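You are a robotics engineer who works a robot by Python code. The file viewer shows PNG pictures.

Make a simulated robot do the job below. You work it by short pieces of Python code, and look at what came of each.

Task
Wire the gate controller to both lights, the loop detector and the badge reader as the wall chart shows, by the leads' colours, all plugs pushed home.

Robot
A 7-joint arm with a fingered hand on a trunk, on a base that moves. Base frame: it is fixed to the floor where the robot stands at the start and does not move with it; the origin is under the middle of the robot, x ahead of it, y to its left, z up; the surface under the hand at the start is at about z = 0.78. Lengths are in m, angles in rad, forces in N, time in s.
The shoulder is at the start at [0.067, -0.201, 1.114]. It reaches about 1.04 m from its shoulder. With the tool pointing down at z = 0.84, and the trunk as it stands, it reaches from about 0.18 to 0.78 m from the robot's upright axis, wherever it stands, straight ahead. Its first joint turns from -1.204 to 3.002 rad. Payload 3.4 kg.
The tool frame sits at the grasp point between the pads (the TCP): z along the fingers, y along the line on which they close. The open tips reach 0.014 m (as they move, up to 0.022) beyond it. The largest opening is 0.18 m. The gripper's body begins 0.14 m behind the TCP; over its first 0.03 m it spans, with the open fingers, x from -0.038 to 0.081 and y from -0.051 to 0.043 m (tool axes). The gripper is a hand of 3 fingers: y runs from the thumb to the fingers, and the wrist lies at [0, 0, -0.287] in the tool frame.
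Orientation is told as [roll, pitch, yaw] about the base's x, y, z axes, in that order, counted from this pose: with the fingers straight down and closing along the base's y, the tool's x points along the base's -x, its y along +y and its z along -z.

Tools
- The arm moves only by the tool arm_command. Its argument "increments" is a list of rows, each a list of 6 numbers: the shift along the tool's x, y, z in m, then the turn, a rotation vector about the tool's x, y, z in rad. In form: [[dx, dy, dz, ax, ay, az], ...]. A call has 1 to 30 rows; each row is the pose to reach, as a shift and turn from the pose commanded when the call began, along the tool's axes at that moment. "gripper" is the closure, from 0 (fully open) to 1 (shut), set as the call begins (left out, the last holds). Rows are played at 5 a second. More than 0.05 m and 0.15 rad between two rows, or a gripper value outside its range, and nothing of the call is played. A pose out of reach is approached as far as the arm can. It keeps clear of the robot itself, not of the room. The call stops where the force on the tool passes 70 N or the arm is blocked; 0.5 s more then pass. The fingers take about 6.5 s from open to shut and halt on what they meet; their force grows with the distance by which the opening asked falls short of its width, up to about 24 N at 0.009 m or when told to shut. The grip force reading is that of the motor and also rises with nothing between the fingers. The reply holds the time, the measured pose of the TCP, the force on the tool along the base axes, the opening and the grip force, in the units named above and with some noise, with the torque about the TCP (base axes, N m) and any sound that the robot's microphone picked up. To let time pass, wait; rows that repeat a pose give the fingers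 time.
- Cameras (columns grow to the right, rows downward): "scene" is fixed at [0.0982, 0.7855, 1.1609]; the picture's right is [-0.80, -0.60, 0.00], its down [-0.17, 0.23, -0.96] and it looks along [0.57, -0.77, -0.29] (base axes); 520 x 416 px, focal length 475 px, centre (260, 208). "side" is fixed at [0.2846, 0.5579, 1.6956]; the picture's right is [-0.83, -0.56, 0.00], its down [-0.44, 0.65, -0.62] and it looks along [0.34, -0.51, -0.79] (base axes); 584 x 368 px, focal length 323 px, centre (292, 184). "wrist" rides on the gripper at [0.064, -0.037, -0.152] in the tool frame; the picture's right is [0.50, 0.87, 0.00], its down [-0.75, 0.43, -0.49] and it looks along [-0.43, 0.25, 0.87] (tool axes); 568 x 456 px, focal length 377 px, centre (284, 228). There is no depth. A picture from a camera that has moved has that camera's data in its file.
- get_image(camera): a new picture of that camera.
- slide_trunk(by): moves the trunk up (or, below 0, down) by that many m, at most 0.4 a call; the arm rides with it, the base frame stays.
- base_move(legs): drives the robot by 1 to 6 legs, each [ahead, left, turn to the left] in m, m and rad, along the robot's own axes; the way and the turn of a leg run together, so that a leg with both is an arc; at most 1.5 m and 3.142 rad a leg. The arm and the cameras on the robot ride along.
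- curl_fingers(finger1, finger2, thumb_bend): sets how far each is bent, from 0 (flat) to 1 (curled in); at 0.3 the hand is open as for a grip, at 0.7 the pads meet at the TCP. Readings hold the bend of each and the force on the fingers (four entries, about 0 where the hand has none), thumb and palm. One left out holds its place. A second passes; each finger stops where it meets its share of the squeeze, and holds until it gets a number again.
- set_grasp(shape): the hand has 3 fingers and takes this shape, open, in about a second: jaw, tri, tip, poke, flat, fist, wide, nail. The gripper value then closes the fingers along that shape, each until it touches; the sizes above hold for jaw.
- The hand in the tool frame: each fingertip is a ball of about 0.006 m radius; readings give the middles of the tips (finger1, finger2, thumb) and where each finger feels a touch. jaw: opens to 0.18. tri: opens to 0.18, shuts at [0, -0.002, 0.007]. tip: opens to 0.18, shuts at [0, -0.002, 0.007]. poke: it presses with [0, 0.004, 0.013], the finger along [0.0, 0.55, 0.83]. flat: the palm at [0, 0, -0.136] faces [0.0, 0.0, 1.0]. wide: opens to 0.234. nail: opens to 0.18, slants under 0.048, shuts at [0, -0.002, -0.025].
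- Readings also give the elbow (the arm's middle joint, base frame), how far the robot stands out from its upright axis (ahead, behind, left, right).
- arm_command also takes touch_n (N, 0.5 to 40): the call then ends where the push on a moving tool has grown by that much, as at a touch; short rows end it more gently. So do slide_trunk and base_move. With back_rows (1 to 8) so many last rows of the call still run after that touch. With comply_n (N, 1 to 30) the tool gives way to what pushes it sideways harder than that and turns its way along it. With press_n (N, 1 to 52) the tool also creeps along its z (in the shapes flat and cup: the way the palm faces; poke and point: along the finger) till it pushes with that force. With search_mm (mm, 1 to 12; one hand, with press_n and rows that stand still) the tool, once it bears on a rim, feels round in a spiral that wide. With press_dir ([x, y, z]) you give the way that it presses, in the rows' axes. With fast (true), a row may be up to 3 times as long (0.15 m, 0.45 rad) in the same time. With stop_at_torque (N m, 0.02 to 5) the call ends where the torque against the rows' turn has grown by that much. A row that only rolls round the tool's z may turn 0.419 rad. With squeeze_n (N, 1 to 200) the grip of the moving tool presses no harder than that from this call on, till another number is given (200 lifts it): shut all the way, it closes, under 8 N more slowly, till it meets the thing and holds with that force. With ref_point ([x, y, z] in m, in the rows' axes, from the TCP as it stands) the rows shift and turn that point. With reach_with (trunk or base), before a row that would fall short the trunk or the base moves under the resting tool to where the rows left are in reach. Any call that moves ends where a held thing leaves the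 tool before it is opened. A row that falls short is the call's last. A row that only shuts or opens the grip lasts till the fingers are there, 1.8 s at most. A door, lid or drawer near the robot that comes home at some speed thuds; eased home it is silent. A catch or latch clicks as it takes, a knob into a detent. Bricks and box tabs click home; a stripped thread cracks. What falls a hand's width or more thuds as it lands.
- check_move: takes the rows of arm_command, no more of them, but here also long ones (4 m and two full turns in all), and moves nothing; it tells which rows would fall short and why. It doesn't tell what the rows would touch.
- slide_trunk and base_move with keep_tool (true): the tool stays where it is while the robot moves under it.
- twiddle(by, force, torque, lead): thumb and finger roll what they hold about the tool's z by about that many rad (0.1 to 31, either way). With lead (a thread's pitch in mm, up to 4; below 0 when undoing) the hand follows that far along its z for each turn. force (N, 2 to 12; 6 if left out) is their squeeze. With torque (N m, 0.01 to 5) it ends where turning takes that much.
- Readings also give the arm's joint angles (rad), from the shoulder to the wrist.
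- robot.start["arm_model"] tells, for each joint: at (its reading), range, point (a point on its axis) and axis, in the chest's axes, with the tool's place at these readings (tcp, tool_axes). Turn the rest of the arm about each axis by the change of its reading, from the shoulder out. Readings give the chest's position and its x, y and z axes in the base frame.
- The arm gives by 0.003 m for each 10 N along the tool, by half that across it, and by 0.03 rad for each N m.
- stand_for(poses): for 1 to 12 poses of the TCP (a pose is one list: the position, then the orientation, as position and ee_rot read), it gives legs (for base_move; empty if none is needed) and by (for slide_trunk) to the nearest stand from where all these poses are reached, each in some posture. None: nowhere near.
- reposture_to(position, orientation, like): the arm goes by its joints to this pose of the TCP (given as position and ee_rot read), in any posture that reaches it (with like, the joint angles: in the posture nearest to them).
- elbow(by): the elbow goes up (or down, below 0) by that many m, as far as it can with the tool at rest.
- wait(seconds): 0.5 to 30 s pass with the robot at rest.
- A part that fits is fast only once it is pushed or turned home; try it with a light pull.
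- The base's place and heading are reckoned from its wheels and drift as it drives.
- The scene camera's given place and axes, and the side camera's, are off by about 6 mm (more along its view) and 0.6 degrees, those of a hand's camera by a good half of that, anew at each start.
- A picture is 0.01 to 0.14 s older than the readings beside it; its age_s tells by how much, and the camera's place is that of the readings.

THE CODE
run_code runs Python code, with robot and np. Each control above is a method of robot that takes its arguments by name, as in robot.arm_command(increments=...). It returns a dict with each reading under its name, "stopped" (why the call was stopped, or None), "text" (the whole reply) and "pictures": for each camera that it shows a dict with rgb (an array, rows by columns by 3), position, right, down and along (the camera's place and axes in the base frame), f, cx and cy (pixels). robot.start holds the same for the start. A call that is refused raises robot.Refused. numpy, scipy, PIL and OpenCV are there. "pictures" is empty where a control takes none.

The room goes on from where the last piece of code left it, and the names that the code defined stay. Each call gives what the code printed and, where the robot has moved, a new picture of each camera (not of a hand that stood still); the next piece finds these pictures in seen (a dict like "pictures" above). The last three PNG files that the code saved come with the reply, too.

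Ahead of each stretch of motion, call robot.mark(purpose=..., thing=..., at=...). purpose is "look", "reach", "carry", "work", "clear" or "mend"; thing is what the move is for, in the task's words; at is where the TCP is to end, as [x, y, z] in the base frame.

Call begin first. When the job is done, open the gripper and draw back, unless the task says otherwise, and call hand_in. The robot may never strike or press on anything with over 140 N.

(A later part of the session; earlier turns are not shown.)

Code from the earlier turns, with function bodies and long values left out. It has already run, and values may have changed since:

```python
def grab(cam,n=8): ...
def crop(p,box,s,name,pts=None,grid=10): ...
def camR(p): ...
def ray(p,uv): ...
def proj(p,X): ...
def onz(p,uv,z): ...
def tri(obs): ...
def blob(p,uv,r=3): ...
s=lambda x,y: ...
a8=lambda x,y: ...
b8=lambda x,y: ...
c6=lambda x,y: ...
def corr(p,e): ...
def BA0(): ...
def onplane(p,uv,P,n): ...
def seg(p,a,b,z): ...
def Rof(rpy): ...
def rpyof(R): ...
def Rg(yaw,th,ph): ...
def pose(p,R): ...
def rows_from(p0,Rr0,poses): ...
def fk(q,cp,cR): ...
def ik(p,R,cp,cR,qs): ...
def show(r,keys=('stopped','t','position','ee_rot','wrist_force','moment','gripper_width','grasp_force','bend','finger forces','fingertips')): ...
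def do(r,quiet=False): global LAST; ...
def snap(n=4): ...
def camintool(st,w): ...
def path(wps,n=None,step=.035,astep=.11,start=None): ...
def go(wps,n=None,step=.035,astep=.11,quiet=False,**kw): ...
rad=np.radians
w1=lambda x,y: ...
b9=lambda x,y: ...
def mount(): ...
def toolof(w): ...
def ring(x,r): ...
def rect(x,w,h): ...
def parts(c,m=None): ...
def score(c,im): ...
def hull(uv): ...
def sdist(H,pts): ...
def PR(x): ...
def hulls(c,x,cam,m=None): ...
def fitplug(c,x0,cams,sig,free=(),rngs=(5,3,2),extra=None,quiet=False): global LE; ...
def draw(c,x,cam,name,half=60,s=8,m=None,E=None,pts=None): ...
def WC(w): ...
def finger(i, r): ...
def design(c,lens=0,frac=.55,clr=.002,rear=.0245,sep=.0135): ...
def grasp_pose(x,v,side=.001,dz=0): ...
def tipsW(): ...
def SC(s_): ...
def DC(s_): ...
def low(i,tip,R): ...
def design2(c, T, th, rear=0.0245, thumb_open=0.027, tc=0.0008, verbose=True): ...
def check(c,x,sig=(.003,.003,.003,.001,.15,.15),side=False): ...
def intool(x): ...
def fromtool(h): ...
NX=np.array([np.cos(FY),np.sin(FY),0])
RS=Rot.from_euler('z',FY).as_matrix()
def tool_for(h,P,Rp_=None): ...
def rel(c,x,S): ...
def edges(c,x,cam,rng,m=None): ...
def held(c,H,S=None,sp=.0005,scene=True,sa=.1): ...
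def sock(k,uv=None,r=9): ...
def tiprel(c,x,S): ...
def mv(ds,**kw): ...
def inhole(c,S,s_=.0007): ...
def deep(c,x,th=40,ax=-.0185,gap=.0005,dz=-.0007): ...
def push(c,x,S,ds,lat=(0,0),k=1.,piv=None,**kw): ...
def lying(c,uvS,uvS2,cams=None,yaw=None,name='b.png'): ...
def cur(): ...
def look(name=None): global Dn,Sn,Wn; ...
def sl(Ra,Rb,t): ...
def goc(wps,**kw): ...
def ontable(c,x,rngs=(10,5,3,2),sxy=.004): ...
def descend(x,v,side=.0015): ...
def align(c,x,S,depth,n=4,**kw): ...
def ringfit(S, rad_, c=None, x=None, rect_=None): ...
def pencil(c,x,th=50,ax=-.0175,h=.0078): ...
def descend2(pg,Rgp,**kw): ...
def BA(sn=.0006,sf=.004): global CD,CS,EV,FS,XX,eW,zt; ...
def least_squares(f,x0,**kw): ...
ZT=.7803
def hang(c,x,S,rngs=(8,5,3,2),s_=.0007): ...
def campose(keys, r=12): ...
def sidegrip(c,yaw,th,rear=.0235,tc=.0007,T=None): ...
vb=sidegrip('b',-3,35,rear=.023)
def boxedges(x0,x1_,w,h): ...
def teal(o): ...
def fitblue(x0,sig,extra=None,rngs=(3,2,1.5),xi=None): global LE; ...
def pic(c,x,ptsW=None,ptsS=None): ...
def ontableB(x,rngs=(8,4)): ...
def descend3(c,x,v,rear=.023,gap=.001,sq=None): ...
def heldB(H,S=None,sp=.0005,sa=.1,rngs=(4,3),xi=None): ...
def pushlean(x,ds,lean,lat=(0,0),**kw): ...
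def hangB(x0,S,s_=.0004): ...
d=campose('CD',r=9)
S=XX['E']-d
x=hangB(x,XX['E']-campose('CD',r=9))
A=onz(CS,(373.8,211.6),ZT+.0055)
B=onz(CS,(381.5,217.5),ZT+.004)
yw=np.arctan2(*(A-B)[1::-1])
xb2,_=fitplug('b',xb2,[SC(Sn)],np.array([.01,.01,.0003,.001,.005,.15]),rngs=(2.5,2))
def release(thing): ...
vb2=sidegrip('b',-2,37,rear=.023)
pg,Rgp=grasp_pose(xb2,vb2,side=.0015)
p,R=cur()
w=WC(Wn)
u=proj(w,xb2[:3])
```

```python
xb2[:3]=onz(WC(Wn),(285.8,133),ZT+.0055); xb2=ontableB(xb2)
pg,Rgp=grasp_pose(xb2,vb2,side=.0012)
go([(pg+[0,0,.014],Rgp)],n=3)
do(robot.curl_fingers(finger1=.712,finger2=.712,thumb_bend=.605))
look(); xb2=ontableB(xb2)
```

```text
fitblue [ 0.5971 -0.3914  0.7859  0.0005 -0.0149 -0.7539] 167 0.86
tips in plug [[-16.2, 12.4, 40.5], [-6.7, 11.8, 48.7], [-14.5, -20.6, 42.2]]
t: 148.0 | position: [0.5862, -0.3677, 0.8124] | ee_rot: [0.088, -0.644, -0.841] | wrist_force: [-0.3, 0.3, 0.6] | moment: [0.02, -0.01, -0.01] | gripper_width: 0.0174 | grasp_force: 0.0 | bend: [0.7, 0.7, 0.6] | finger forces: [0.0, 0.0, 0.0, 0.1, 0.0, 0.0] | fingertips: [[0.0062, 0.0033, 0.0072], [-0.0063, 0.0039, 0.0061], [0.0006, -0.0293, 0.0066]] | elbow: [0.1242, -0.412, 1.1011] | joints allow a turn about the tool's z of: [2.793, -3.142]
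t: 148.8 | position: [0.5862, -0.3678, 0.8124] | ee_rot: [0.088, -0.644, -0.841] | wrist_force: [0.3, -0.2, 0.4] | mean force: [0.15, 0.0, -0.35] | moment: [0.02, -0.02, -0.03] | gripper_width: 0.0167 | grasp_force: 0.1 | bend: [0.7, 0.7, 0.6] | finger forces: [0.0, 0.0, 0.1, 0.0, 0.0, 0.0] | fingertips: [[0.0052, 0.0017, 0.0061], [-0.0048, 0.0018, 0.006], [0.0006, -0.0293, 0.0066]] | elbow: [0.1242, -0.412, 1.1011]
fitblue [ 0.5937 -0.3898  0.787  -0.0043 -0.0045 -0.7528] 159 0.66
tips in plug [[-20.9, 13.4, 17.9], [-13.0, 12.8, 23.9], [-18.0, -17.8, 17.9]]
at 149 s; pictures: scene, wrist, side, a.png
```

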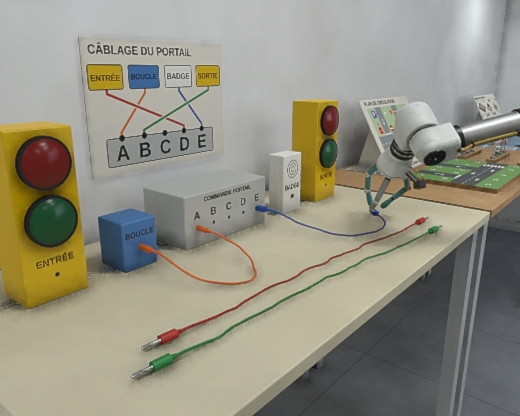

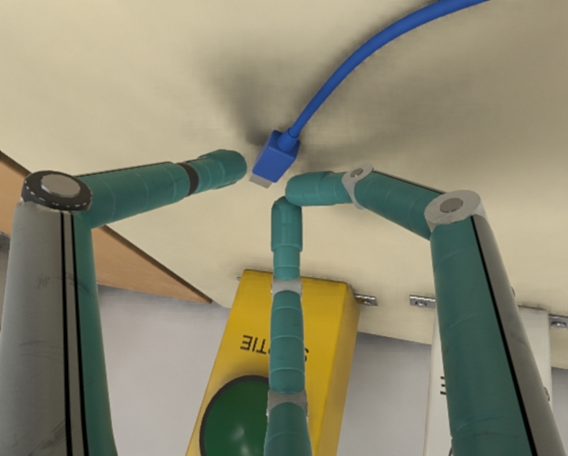

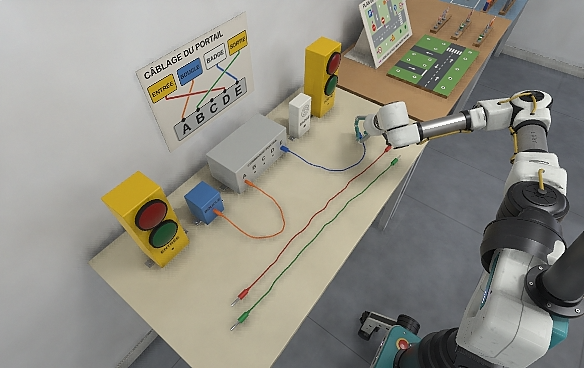

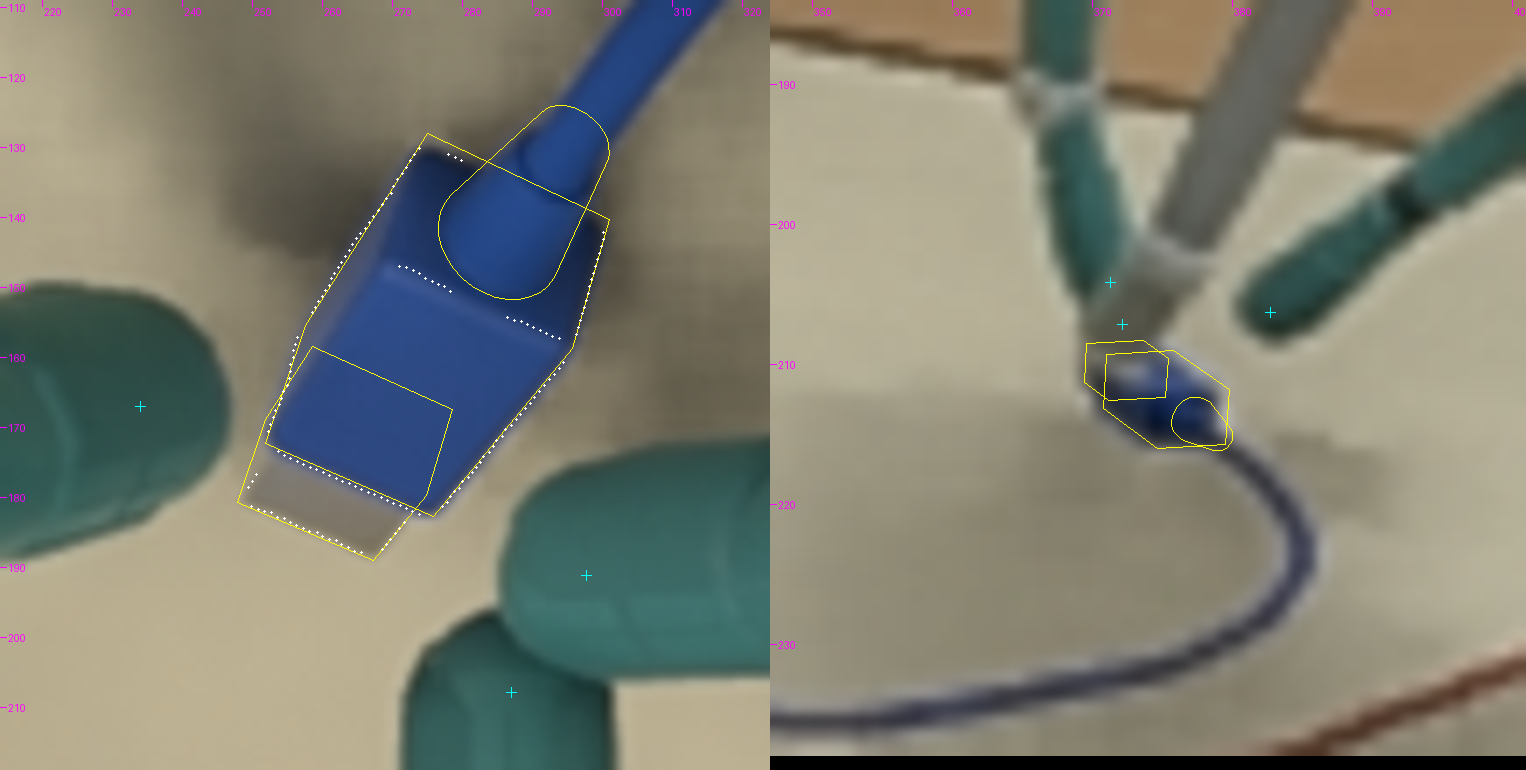

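```python
xx_=xb2.copy(); xx_[:3]=onz(WC(Wn),proj(WC(Wn),xb2[:3]),.7866)
descend3('b',xx_,vb2,sq=16)
look(); sg_=np.array([.004,.004,.001,.004,.004,.15]); xi,_=fitplug('b',xb2,[WC(Wn)],sg_,rngs=(6,4),quiet=True); x=fitblue(xb2,sg_,xi=xi); pic('b',x,tipsW(),tipsW()); print(tipsW())
```

```text
t: 151.7 | position: [0.5847, -0.3645, 0.7948] | ee_rot: [0.087, -0.648, -0.842] | wrist_force: [-0.4, 0.5, 2.1] | moment: [-0.06, 0.0, -0.04] | gripper_width: 0.0164 | grasp_force: 1.3 | bend: [0.7, 0.7, 0.6] | finger forces: [0.0, 0.1, 0.0, 0.0, 2.4, 0.0] | fingertips: [[0.0052, 0.0017, 0.0061], [-0.0048, 0.0018, 0.006], [0.0006, -0.0293, 0.0066]] | touch: [-, -, [0.0045, -0.0316, 0.0135]] | elbow: [0.1279, -0.4099, 1.0983] | joints allow a turn about the tool's z of: [2.793, -3.142]
tcp-pg [-0.8078  1.1333 -1.4391]
fitblue [ 0.594  -0.3905  0.7868 -0.0063 -0.01   -0.7593] 131 0.67
tips in plug [[-24.5, 14.3, 1.2], [-16.5, 13.7, 7.3], [-21.5, -16.9, 1.3]]
[[ 0.5862 -0.3632  0.7877]
 [ 0.5915 -0.3691  0.7938]
 [ 0.5669 -0.388   0.7879]]
at 152 s; pictures: scene, wrist, side, a.png
```

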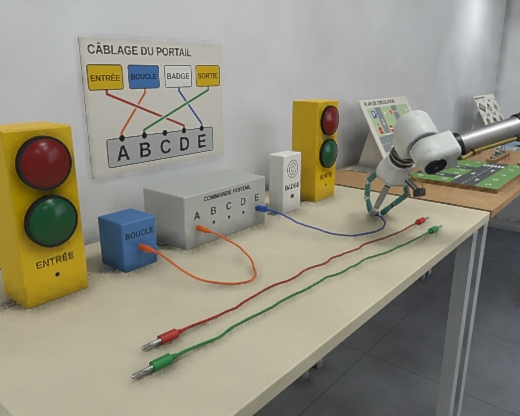

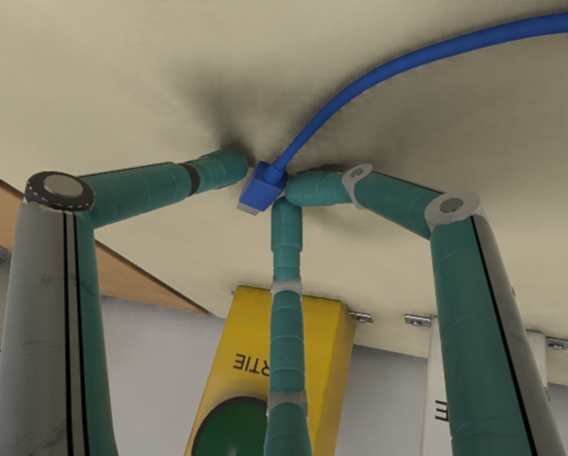

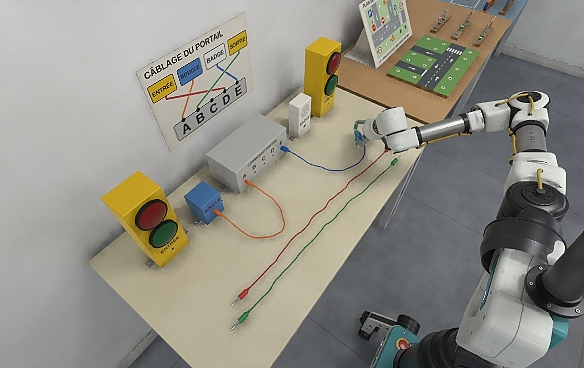

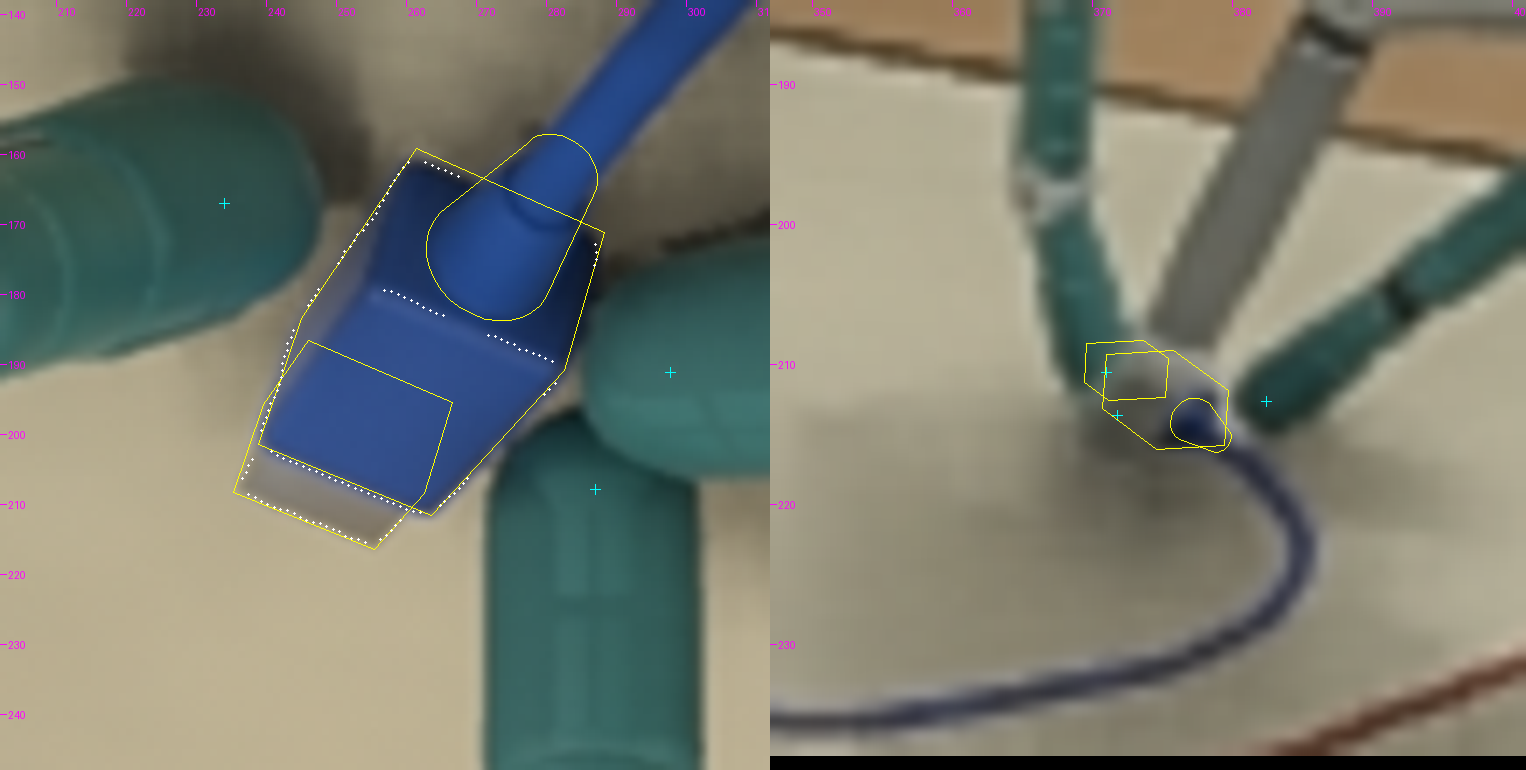

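```python
p,R=cur(); go([(p+PR(x)@[.0026,-.001,0]+[0,0,.0005],R)],n=1)
do(robot.curl_fingers(thumb_bend=.75)); do(robot.curl_fingers(finger1=.715,finger2=.718,thumb_bend=.76))
look(); sg_=np.array([.003,.003,.001,.08,.05,.15]); xi,_=fitplug('b',x,[WC(Wn)],sg_*[1,1,1,.3,.5,.5],rngs=(6,4),quiet=True); x=fitblue(x,sg_,xi=xi); pic('b',x,tipsW(),tipsW()); print(intool(x))
```

```text
t: 152.6 | position: [0.5871, -0.3665, 0.794] | ee_rot: [0.088, -0.645, -0.842] | wrist_force: [-0.5, 0.0, 0.0] | moment: [0.02, 0.07, -0.02] | gripper_width: 0.017 | grasp_force: 0.2 | bend: [0.7, 0.7, 0.59] | finger forces: [0.0, 0.1, 0.1, 0.0, 0.8, 0.0] | fingertips: [[0.0052, 0.0017, 0.0061], [-0.0048, 0.0018, 0.006], [0.0006, -0.0293, 0.0066]] | touch: [-, -, [0.0045, -0.0307, 0.014]] | elbow: [0.1279, -0.4099, 1.0983] | joints allow a turn about the tool's z of: [2.793, -3.142]
t: 153.9 | position: [0.5872, -0.3669, 0.7944] | ee_rot: [0.089, -0.645, -0.844] | wrist_force: [0.8, 0.1, 2.4] | mean force: [-0.53, -0.21, 1.47] | moment: [-0.02, -0.03, 0.04] | gripper_width: 0.0108 | grasp_force: 3.9 | bend: [0.7, 0.71, 0.64] | finger forces: [0.0, 5.1, 0.0, 0.0, 3.1, 0.0] | fingertips: [[0.0059, 0.0036, 0.0059], [-0.0039, 0.0029, 0.0064], [-0.0004, -0.0219, 0.0082]] | touch: [-, [-0.0012, -0.0002, 0.0069], [0.0001, -0.0168, 0.0072]] | elbow: [0.1279, -0.4099, 1.0983]
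t: 154.8 | position: [0.5872, -0.3664, 0.7943] | ee_rot: [0.089, -0.645, -0.842] | wrist_force: [0.3, 0.5, 1.4] | mean force: [0.03, 0.23, 1.75] | moment: [-0.04, 0.01, 0.0] | gripper_width: 0.0085 | grasp_force: 11.1 | bend: [0.7, 0.7, 0.64] | finger forces: [6.6, 6.5, 0.1, 0.0, 10.2, 0.1] | fingertips: [[0.004, 0.0029, 0.0066], [-0.0053, 0.0019, 0.0056], [-0.0001, -0.0198, 0.0079]] | touch: [[0.0036, -0.0006, 0.007], [-0.0028, 0.0, 0.008], [0.0003, -0.0172, 0.0076]] | elbow: [0.1279, -0.4099, 1.0983]
fitblue [ 0.5986 -0.3903  0.7849 -0.0075 -0.0229 -0.7914] 92 0.74
tips in plug [[-24.8, 11.7, 3.4], [-17.8, 10.2, 9.5], [-20.6, -11.0, 3.0]]
(array([-0.0146, -0.0091,  0.0231]), array([[-0.8115,  0.0442, -0.5827],
       [-0.0017,  0.997 ,  0.078 ],
       [ 0.5844,  0.0642, -0.809 ]]))
at 155 s; pictures: scene, wrist, side, a.png
```

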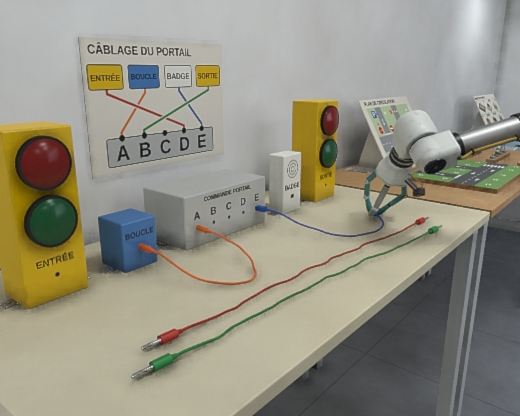

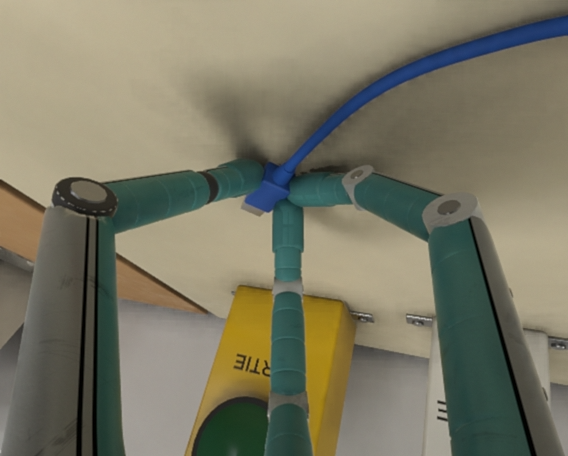

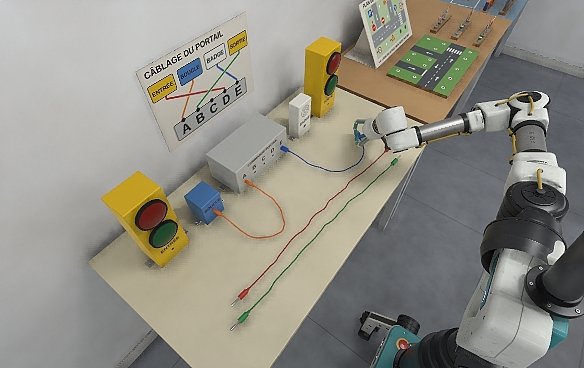

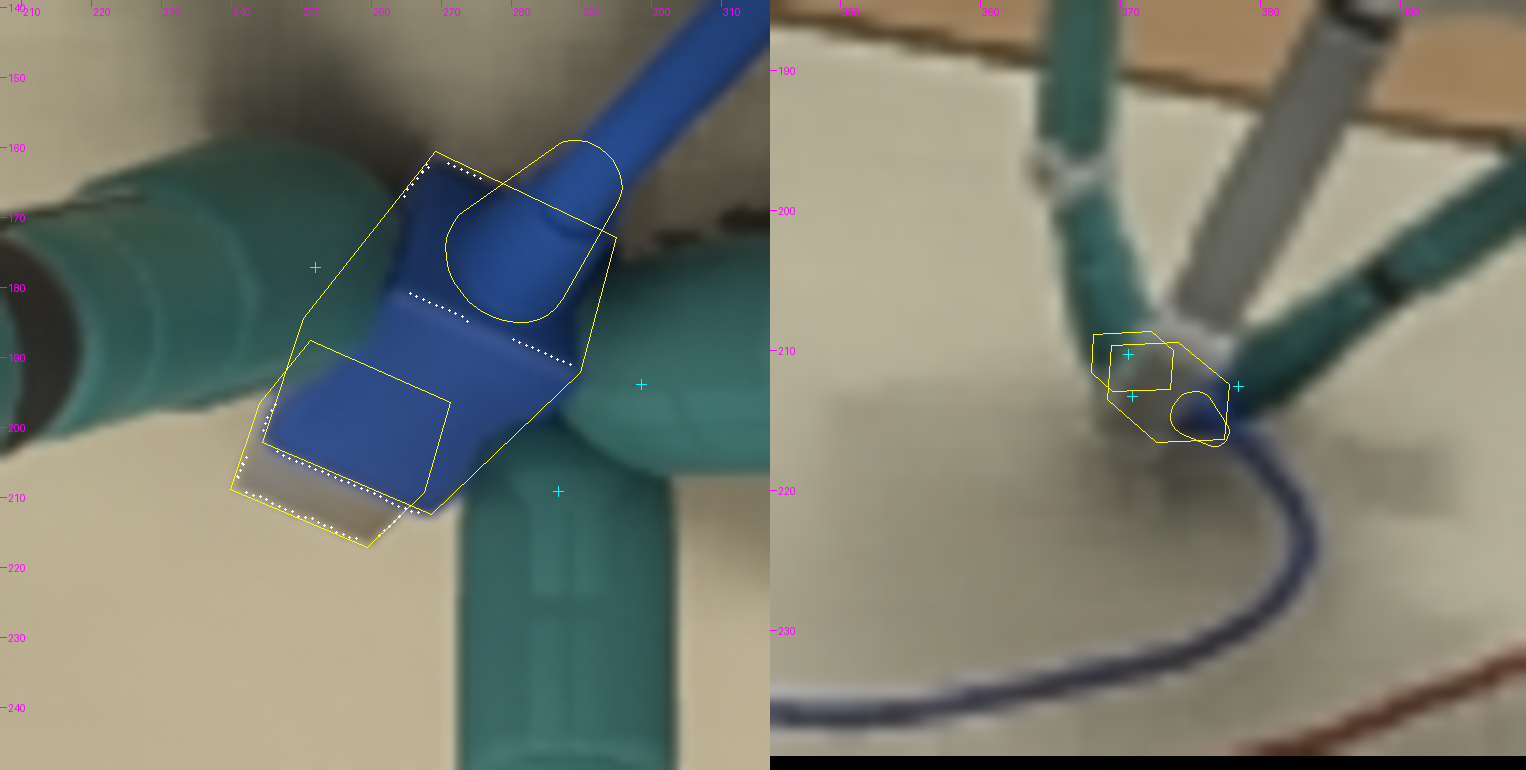

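```python
x[:3]=onz(WC(Wn),proj(WC(Wn),x[:3]),.7855); H=intool(x); print(H[0]); p,R=cur(); pE,RE=tool_for(H,XX['BAD']-NX*.03)
robot.mark(purpose="carry",thing="blue lead's plug to the badge reader's socket",at=[float(a) for a in pE])
goc([(p+[0,0,.007],R),(p+[.003,.004,.022],R),(p+[.04,.045,.045],sl(R,RE,.5)),(pE-NX*.035+[0,-.006,.003],sl(R,RE,.97)),(pE,RE)],n=13)
look(); x=heldB(H,XX['BAD']); S=ringfit(XX['BAD'],0,'b',x,rect_=(.0063,.0043)); print((S-XX['BAD'])@RS*1000); rel('b',x,S)
crop(Wn,(190,150,320,280),7,'b.png',pts=[proj(WC(Wn),S+RS@np.array([0,a*.0063,.0043])) for a in(-1,1)])
```

```text
[-0.0141 -0.0093  0.0219]
t: 158.6 | position: [0.7253, -0.2619, 0.8354] | ee_rot: [0.098, -0.621, -0.114] | wrist_force: [0.3, -0.2, -0.3] | moment: [0.02, 0.02, 0.0] | gripper_width: 0.0084 | grasp_force: 11.8 | bend: [0.7, 0.71, 0.64] | finger forces: [6.4, 6.0, 0.0, 0.0, 10.1, 0.0] | fingertips: [[0.0054, 0.0012, 0.0065], [-0.0047, 0.0011, 0.0058], [-0.0002, -0.0217, 0.0076]] | touch: [[0.004, -0.0027, 0.0063], [-0.0037, -0.0021, 0.0088], [0.0011, -0.018, 0.0077]] | elbow: [0.2083, -0.3836, 1.1] | joints allow a turn about the tool's z of: [3.84, -2.269]
fitblue [ 0.749  -0.2741  0.8247 -0.0076 -0.0448 -0.0639] 91 0.79
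tips in plug [[-25.2, 11.6, 2.8], [-17.2, 11.0, 8.9], [-19.9, -11.3, 3.0]]
in tool [-0.0147 -0.0107  0.0218] [-0.8372 -0.0039  0.5469]
tip rel socket mm [-19.12  -4.15   0.5 ] front [-31.11  -4.03  -0.03] roll,pitch,yaw err deg [-0.4 -2.6 -0.6]
ring n 30 rms 0.1446823203819432 mean -0.1393866286642467 [ 0.7803 -0.2707  0.8247]
[-0.      1.0661 -0.0745]
tip rel socket mm [-19.12  -5.21   0.58] front [-31.11  -5.09   0.04] roll,pitch,yaw err deg [-0.4 -2.6 -0.6]
at 159 s; pictures: scene, wrist, side, a.png, b.png
```

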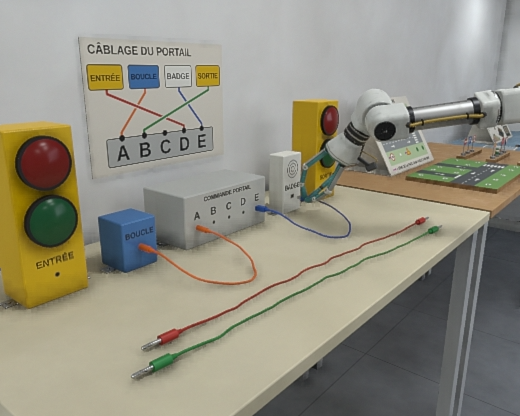

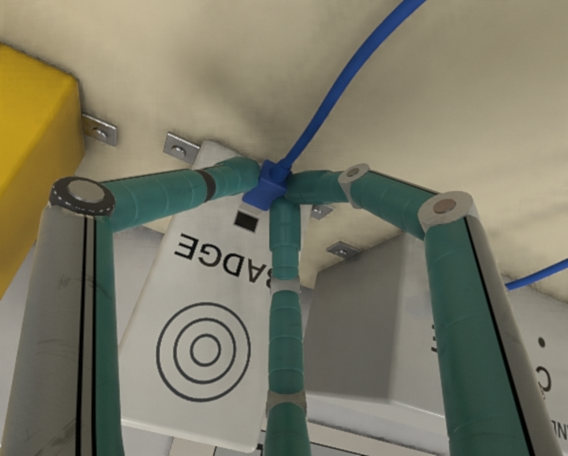

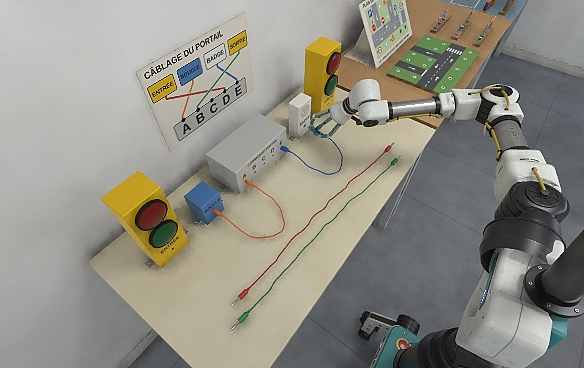

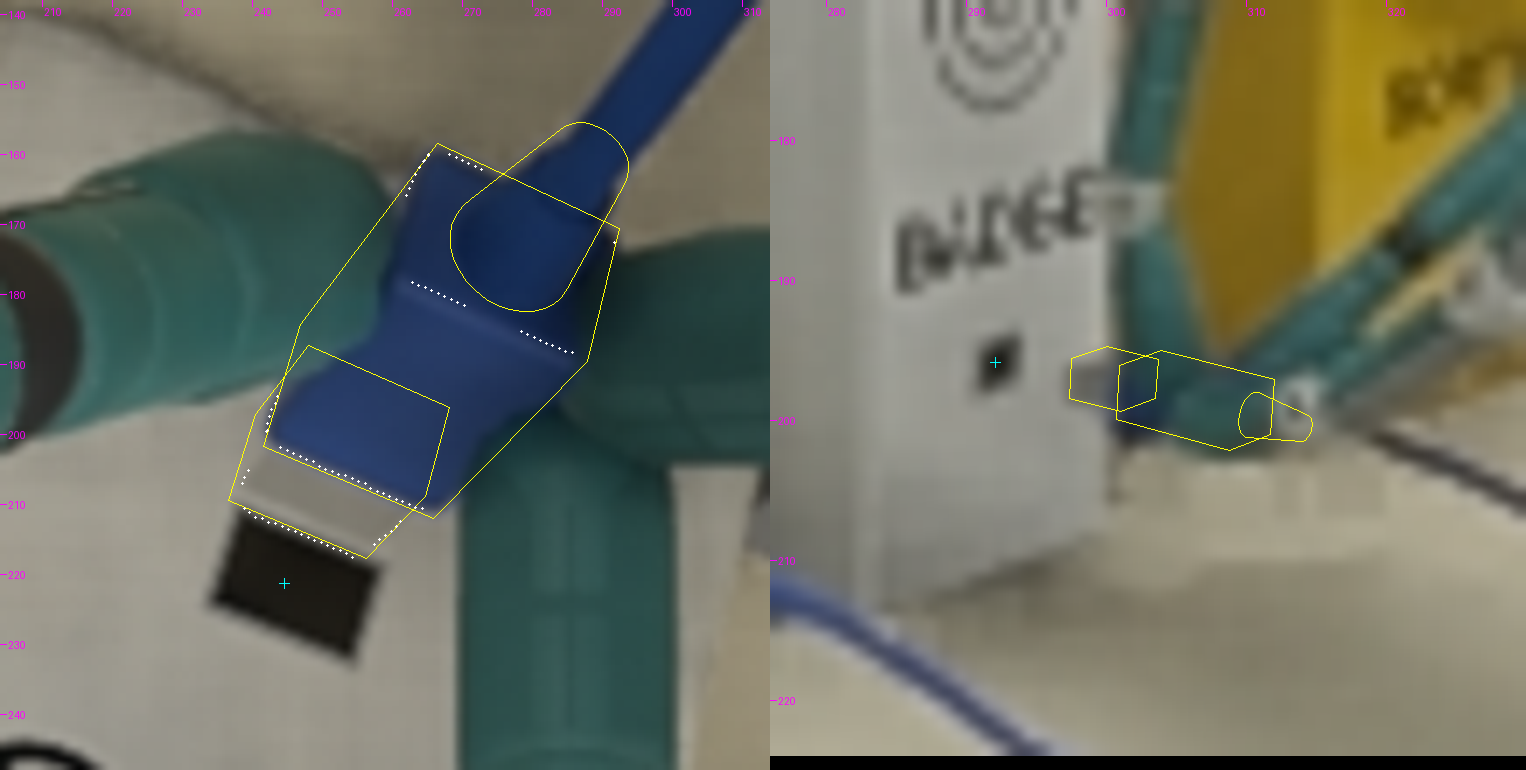

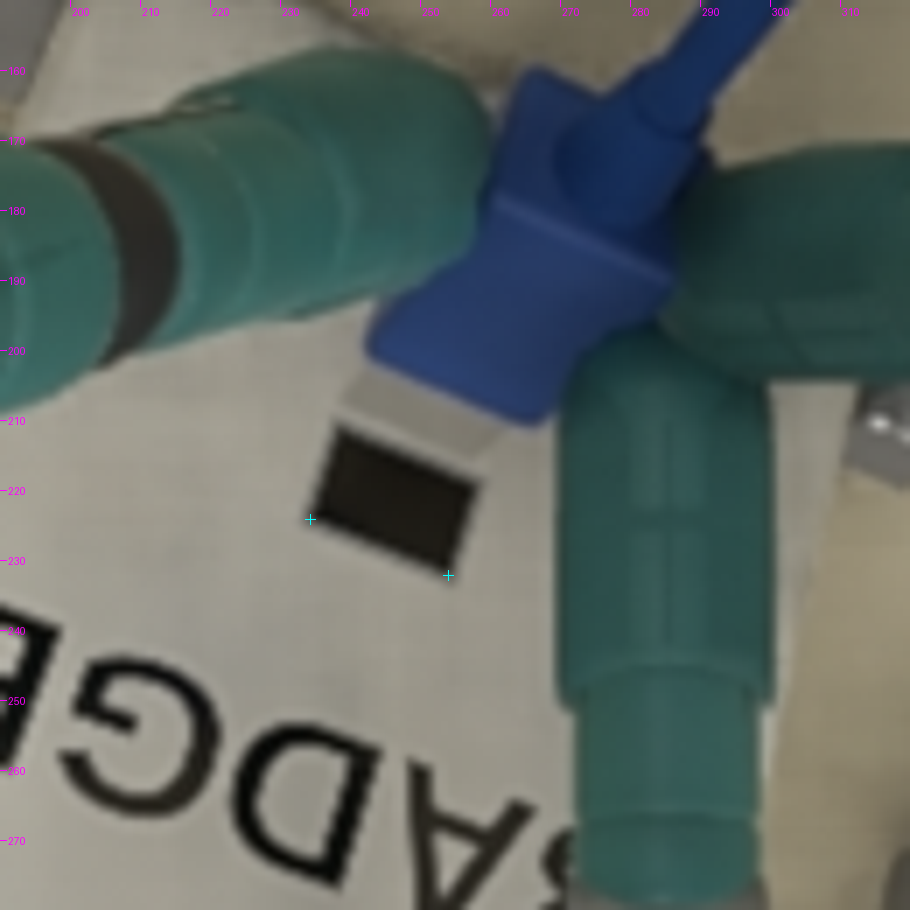

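```python
x[4]=rad(-1.2); x[2]-=.0003; H=intool(x)
robot.mark(purpose="work",thing="push the blue plug into the badge reader's socket",at=[float(a) for a in tool_for(H,S)[0]])
align('b',x,S,-.006,n=3)
look(); x=heldB(H,S); S=ringfit(S,0,'b',x,rect_=(.0064,.0044)); print((S-XX['BAD'])@RS*1000); rel('b',x,S)
crop(Wn,(200,150,320,260),7,'b.png',pts=[proj(WC(Wn),S+RS@np.array([0,a*.0064,.0044])) for a in(-1,1)])
```

```text
t: 159.5 | position: [0.7395, -0.2587, 0.8345] | ee_rot: [0.103, -0.599, -0.108] | wrist_force: [0.3, -0.1, -0.8] | moment: [-0.02, 0.04, -0.01] | gripper_width: 0.0084 | grasp_force: 11.5 | bend: [0.7, 0.71, 0.64] | finger forces: [6.4, 5.9, 0.1, 0.0, 10.1, 0.0] | fingertips: [[0.0054, 0.0012, 0.0065], [-0.0047, 0.0011, 0.0058], [-0.0002, -0.0217, 0.0076]] | touch: [[0.0041, -0.0022, 0.0073], [-0.003, -0.0018, 0.0083], [0.0006, -0.0178, 0.0077]] | elbow: [0.2232, -0.3811, 1.1012] | joints allow a turn about the tool's z of: [3.84, -2.269]
fitblue [ 0.7636 -0.2709  0.823   0.0044  0.0007 -0.0459] 94 0.48
tips in plug [[-25.3, 11.7, 2.8], [-17.3, 11.1, 9.1], [-20.1, -11.3, 3.2]]
in tool [-0.0144 -0.0106  0.0224] [-0.8243  0.0044  0.5661]
tip rel socket mm [-4.71 -0.99 -1.69] front [-16.7   -1.08  -1.68] roll,pitch,yaw err deg [0.3 0.  0.5]
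ring n 23 rms 0.09923970096080921 mean -0.03035151239476087 [ 0.7803 -0.2715  0.8235]
[ 0.      0.2733 -1.2762]
tip rel socket mm [-4.71 -0.19 -0.49] front [-16.7   -0.29  -0.48] roll,pitch,yaw err deg [0.3 0.  0.5]
at 160 s; pictures: scene, wrist, side, a.png, b.png
```

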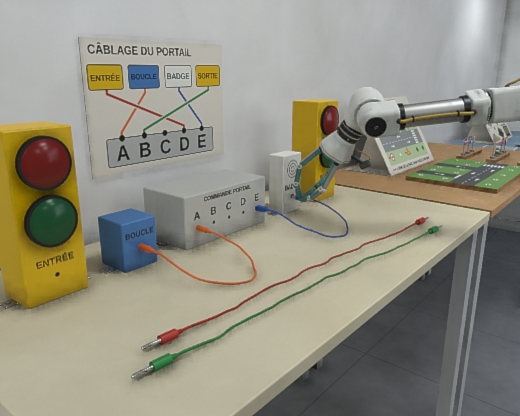

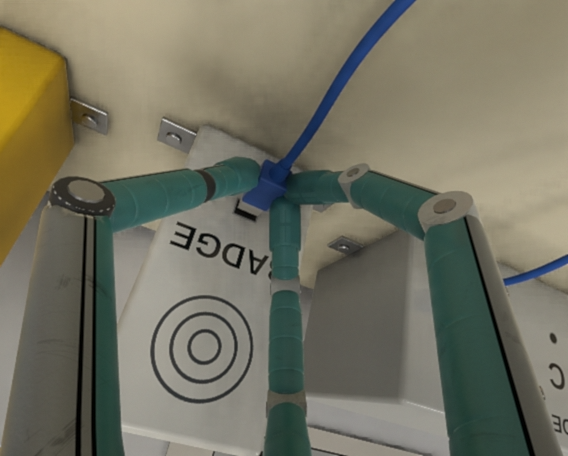

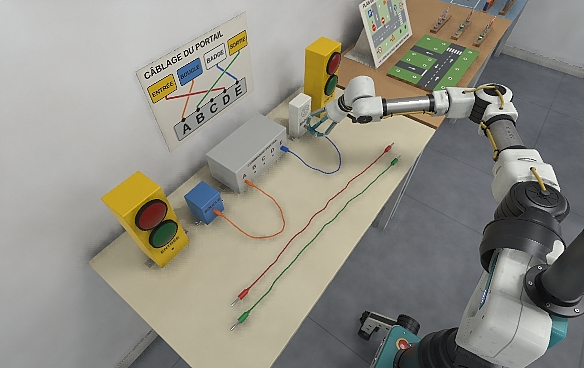

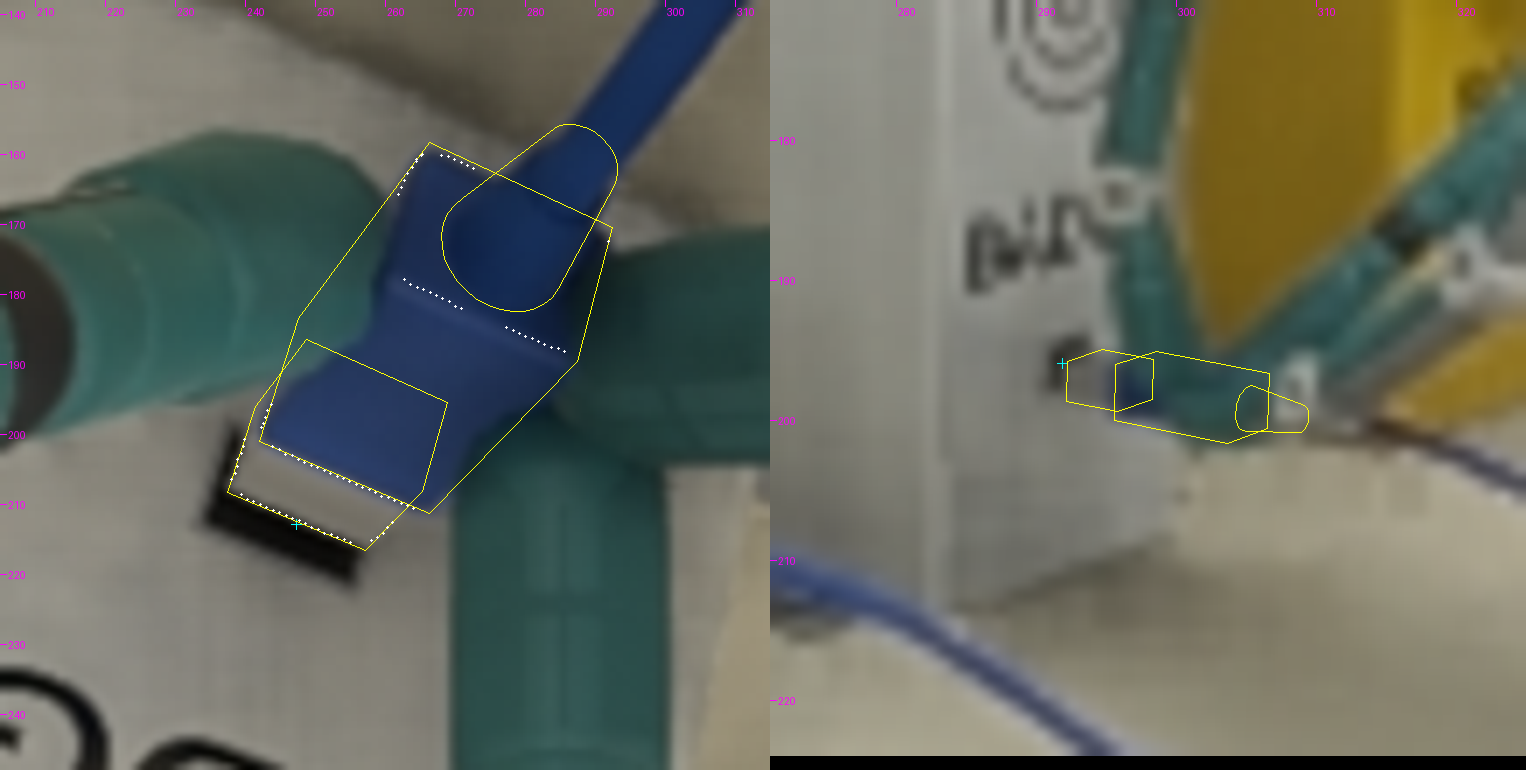

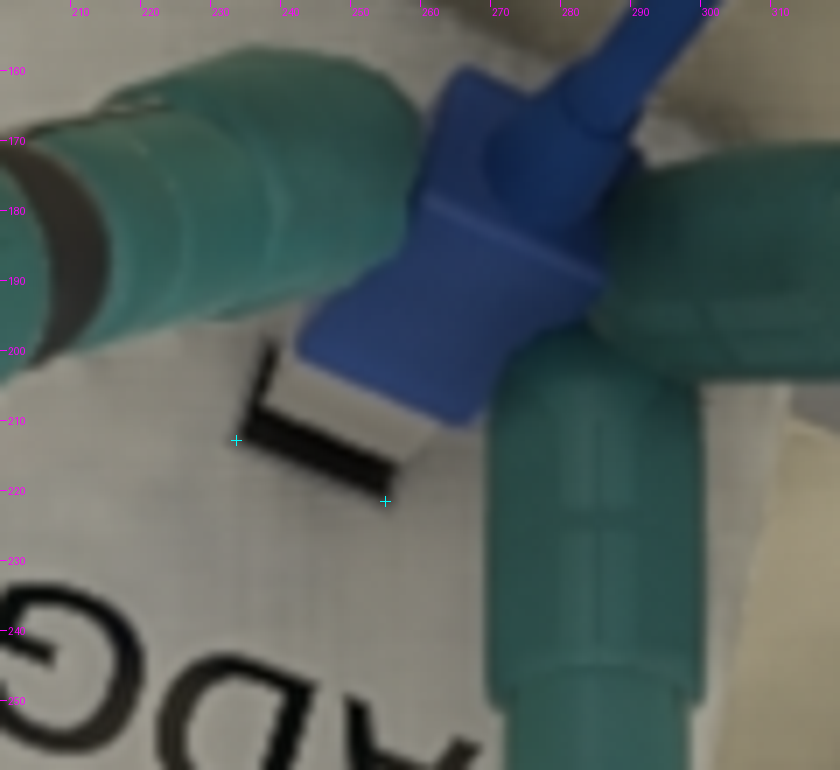

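```python
H=intool(x); push('b',x,S,[1.5,3,4,5,6,7,8.5,10,11.5,13,14],lat=(.15,.3),k=.5,touch_n=4.5)
look(); x=heldB(H,S)
crop(Wn,(200,150,320,260),7,'b.png')
```

```text
t: 161.9 | position: [0.748, -0.2577, 0.8357] | ee_rot: [0.103, -0.599, -0.108] | wrist_force: [1.5, -1.7, 0.7] | moment: [-0.05, -0.01, -0.02] | gripper_width: 0.0085 | grasp_force: 11.6 | bend: [0.7, 0.71, 0.64] | finger forces: [6.4, 5.8, 0.0, 0.0, 10.8, 0.1] | fingertips: [[0.0054, 0.0012, 0.0065], [-0.0047, 0.0002, 0.0068], [0.0006, -0.0222, 0.0082]] | touch: [[0.0031, -0.0037, 0.0068], [-0.0035, -0.0017, 0.0074], [-0.0002, -0.0187, 0.0081]] | elbow: [0.2328, -0.3776, 1.1005] | joints allow a turn about the tool's z of: [3.84, -2.269] | stopped in row 9: the force on the tool changed by as much as was asked; the commanded pose now lies on the row's line, as far along as the tool got
moved mm [8.5  2.96 1.07] first row [0.03 0.32 0.27]
fitblue [ 0.7726 -0.2698  0.8245 -0.0013 -0.0283 -0.0764] 80 0.58
tips in plug [[-25.9, 12.3, 3.2], [-17.3, 11.1, 8.4], [-20.4, -10.9, 2.4]]
in tool [-0.015  -0.012   0.0222] [-0.8413 -0.0244  0.54  ]
tip rel socket mm [4.18 0.96 1.31] front [-7.82  1.23  0.97] roll,pitch,yaw err deg [-0.1 -1.6 -1.3]
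at 162 s; pictures: scene, wrist, side, a.png, b.png
```

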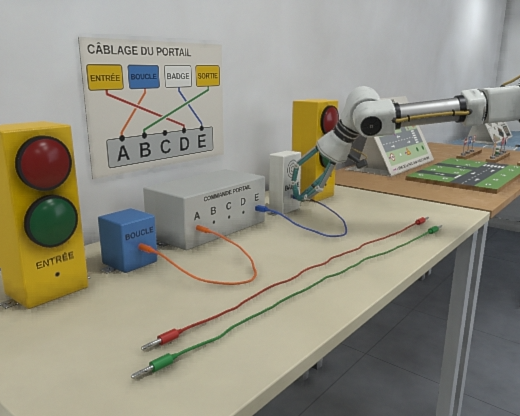

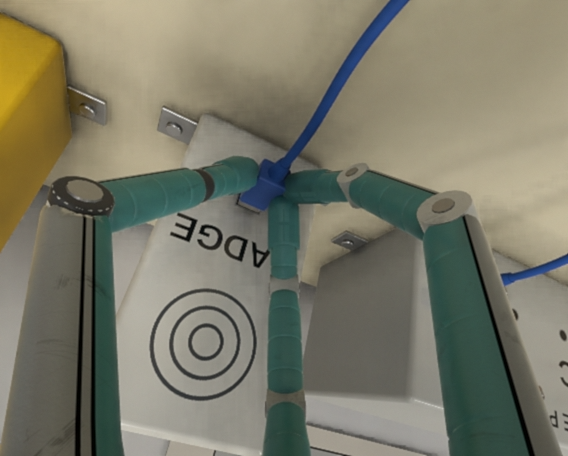

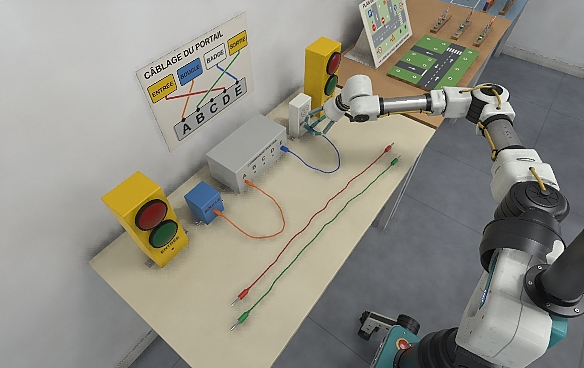

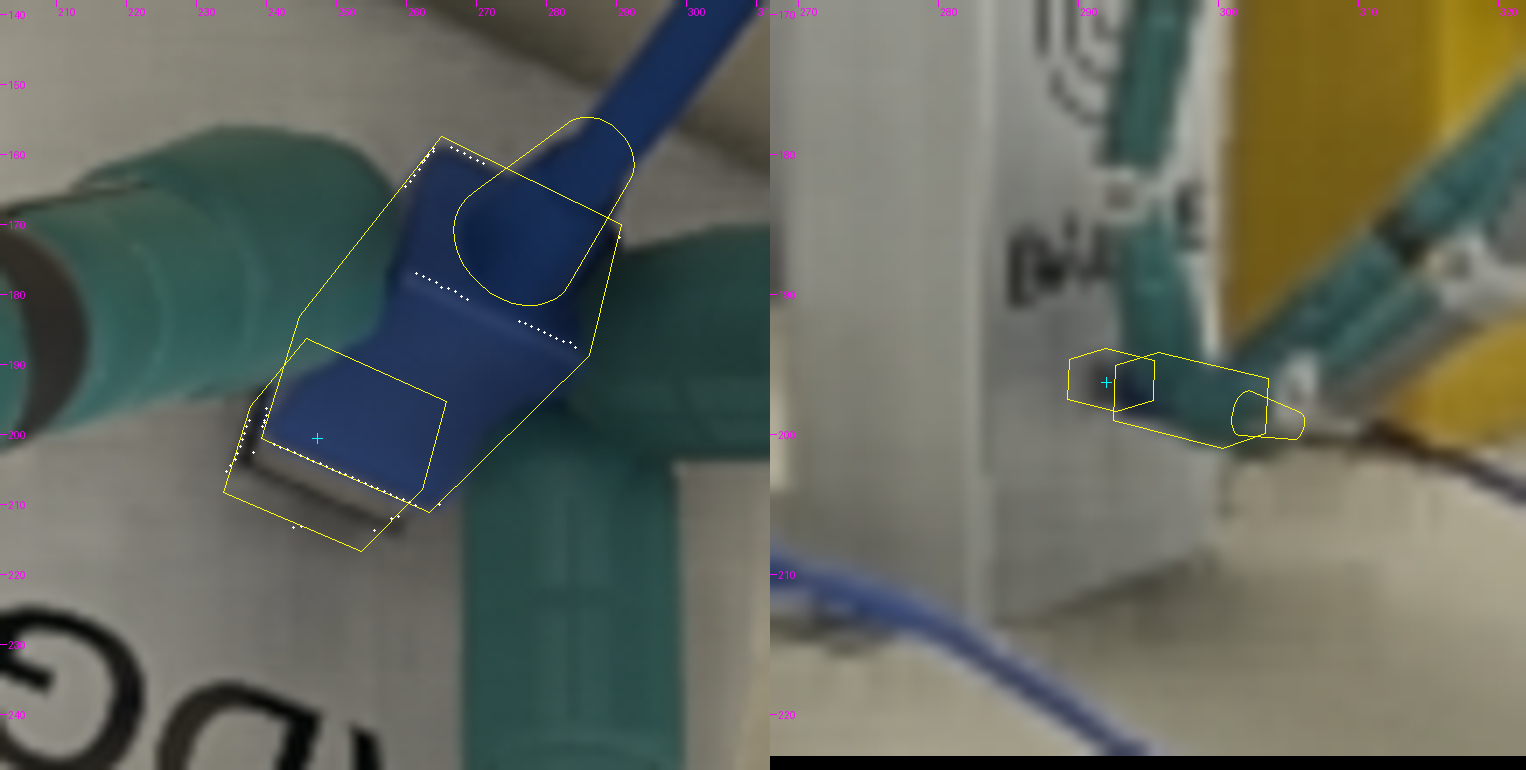

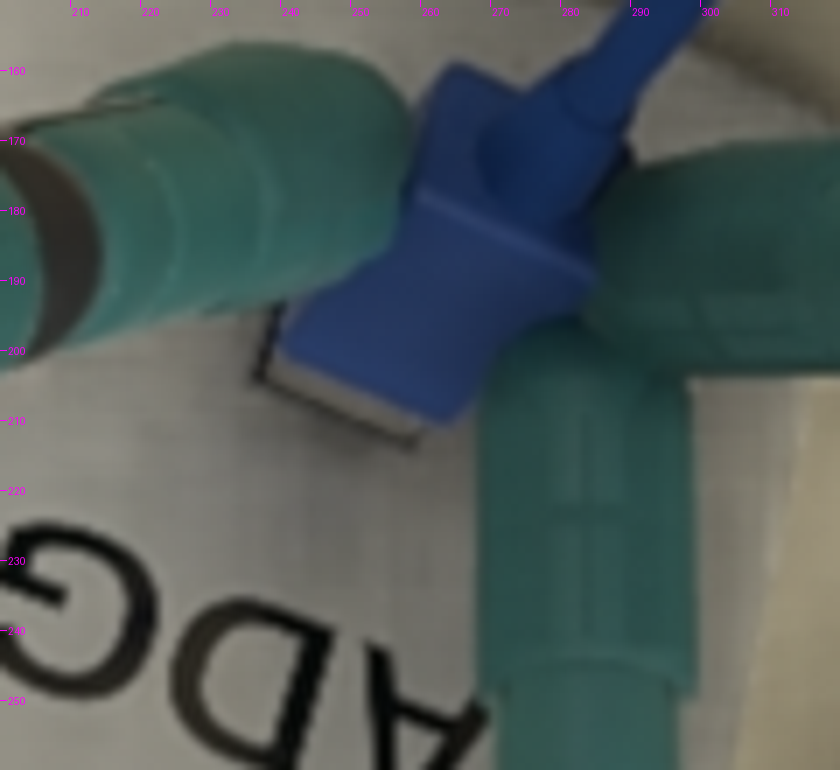

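```python
H=intool(x); mv([[d_,-1.3,-.4] for d_ in (1,2.5,4,5.5,7,8)],squeeze_n=22)
do(robot.curl_fingers(finger1=.735,finger2=.72,thumb_bend=.78))
look(); x=heldB(H,S)
crop(Wn,(200,150,320,260),7,'b.png')
```

```text
t: 163.3 | position: [0.7516, -0.2603, 0.8342] | ee_rot: [0.101, -0.592, -0.109] | wrist_force: [-7.7, 1.4, 0.3] | moment: [-0.01, 0.03, -0.1] | gripper_width: 0.0084 | grasp_force: 15.1 | bend: [0.7, 0.71, 0.63] | finger forces: [8.8, 9.1, 0.1, 0.0, 12.3, 0.0] | fingertips: [[0.0059, -0.0008, 0.0064], [-0.0034, -0.0011, 0.0055], [-0.0002, -0.0226, 0.009]] | touch: [[0.0057, -0.0044, 0.0059], [-0.0018, -0.0033, 0.0079], [-0.0005, -0.0193, 0.0081]] | elbow: [0.2346, -0.375, 1.0994] | joints allow a turn about the tool's z of: [3.84, -2.269]
moved mm [ 3.54 -2.03 -0.93] rot deg [ 0.01  0.33 -0.15]
t: 164.7 | position: [0.7517, -0.2619, 0.8345] | ee_rot: [0.099, -0.594, -0.111] | wrist_force: [-6.9, -1.6, 0.4] | mean force: [-6.97, -2.01, 0.48] | moment: [-0.04, 0.05, -0.12] | gripper_width: 0.0079 | grasp_force: 13.1 | bend: [0.7, 0.7, 0.65] | finger forces: [11.9, 0.0, 0.0, 0.1, 13.9, 0.0] | fingertips: [[0.0054, 0.0039, 0.005], [-0.0043, 0.0037, 0.0047], [0.0002, -0.0189, 0.0081]] | touch: [[0.004, 0.0004, 0.0053], -, [0.0, -0.0156, 0.0086]] | elbow: [0.2346, -0.375, 1.0994]
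fitblue [ 0.7754 -0.2761  0.8235 -0.1272 -0.0588 -0.2417] 47 0.67
tips in plug [[-28.3, 11.6, 7.3], [-20.1, 11.7, 12.6], [-18.2, -9.2, 2.6]]
in tool [-0.0144 -0.0139  0.0217] [-0.8528 -0.1799  0.4904]
tip rel socket mm [ 7.12 -7.06  0.7 ] front [-4.64 -4.82 -0.  ] roll,pitch,yaw err deg [ -7.3  -3.4 -10.8]
at 165 s; pictures: scene, wrist, side, a.png, b.png
```

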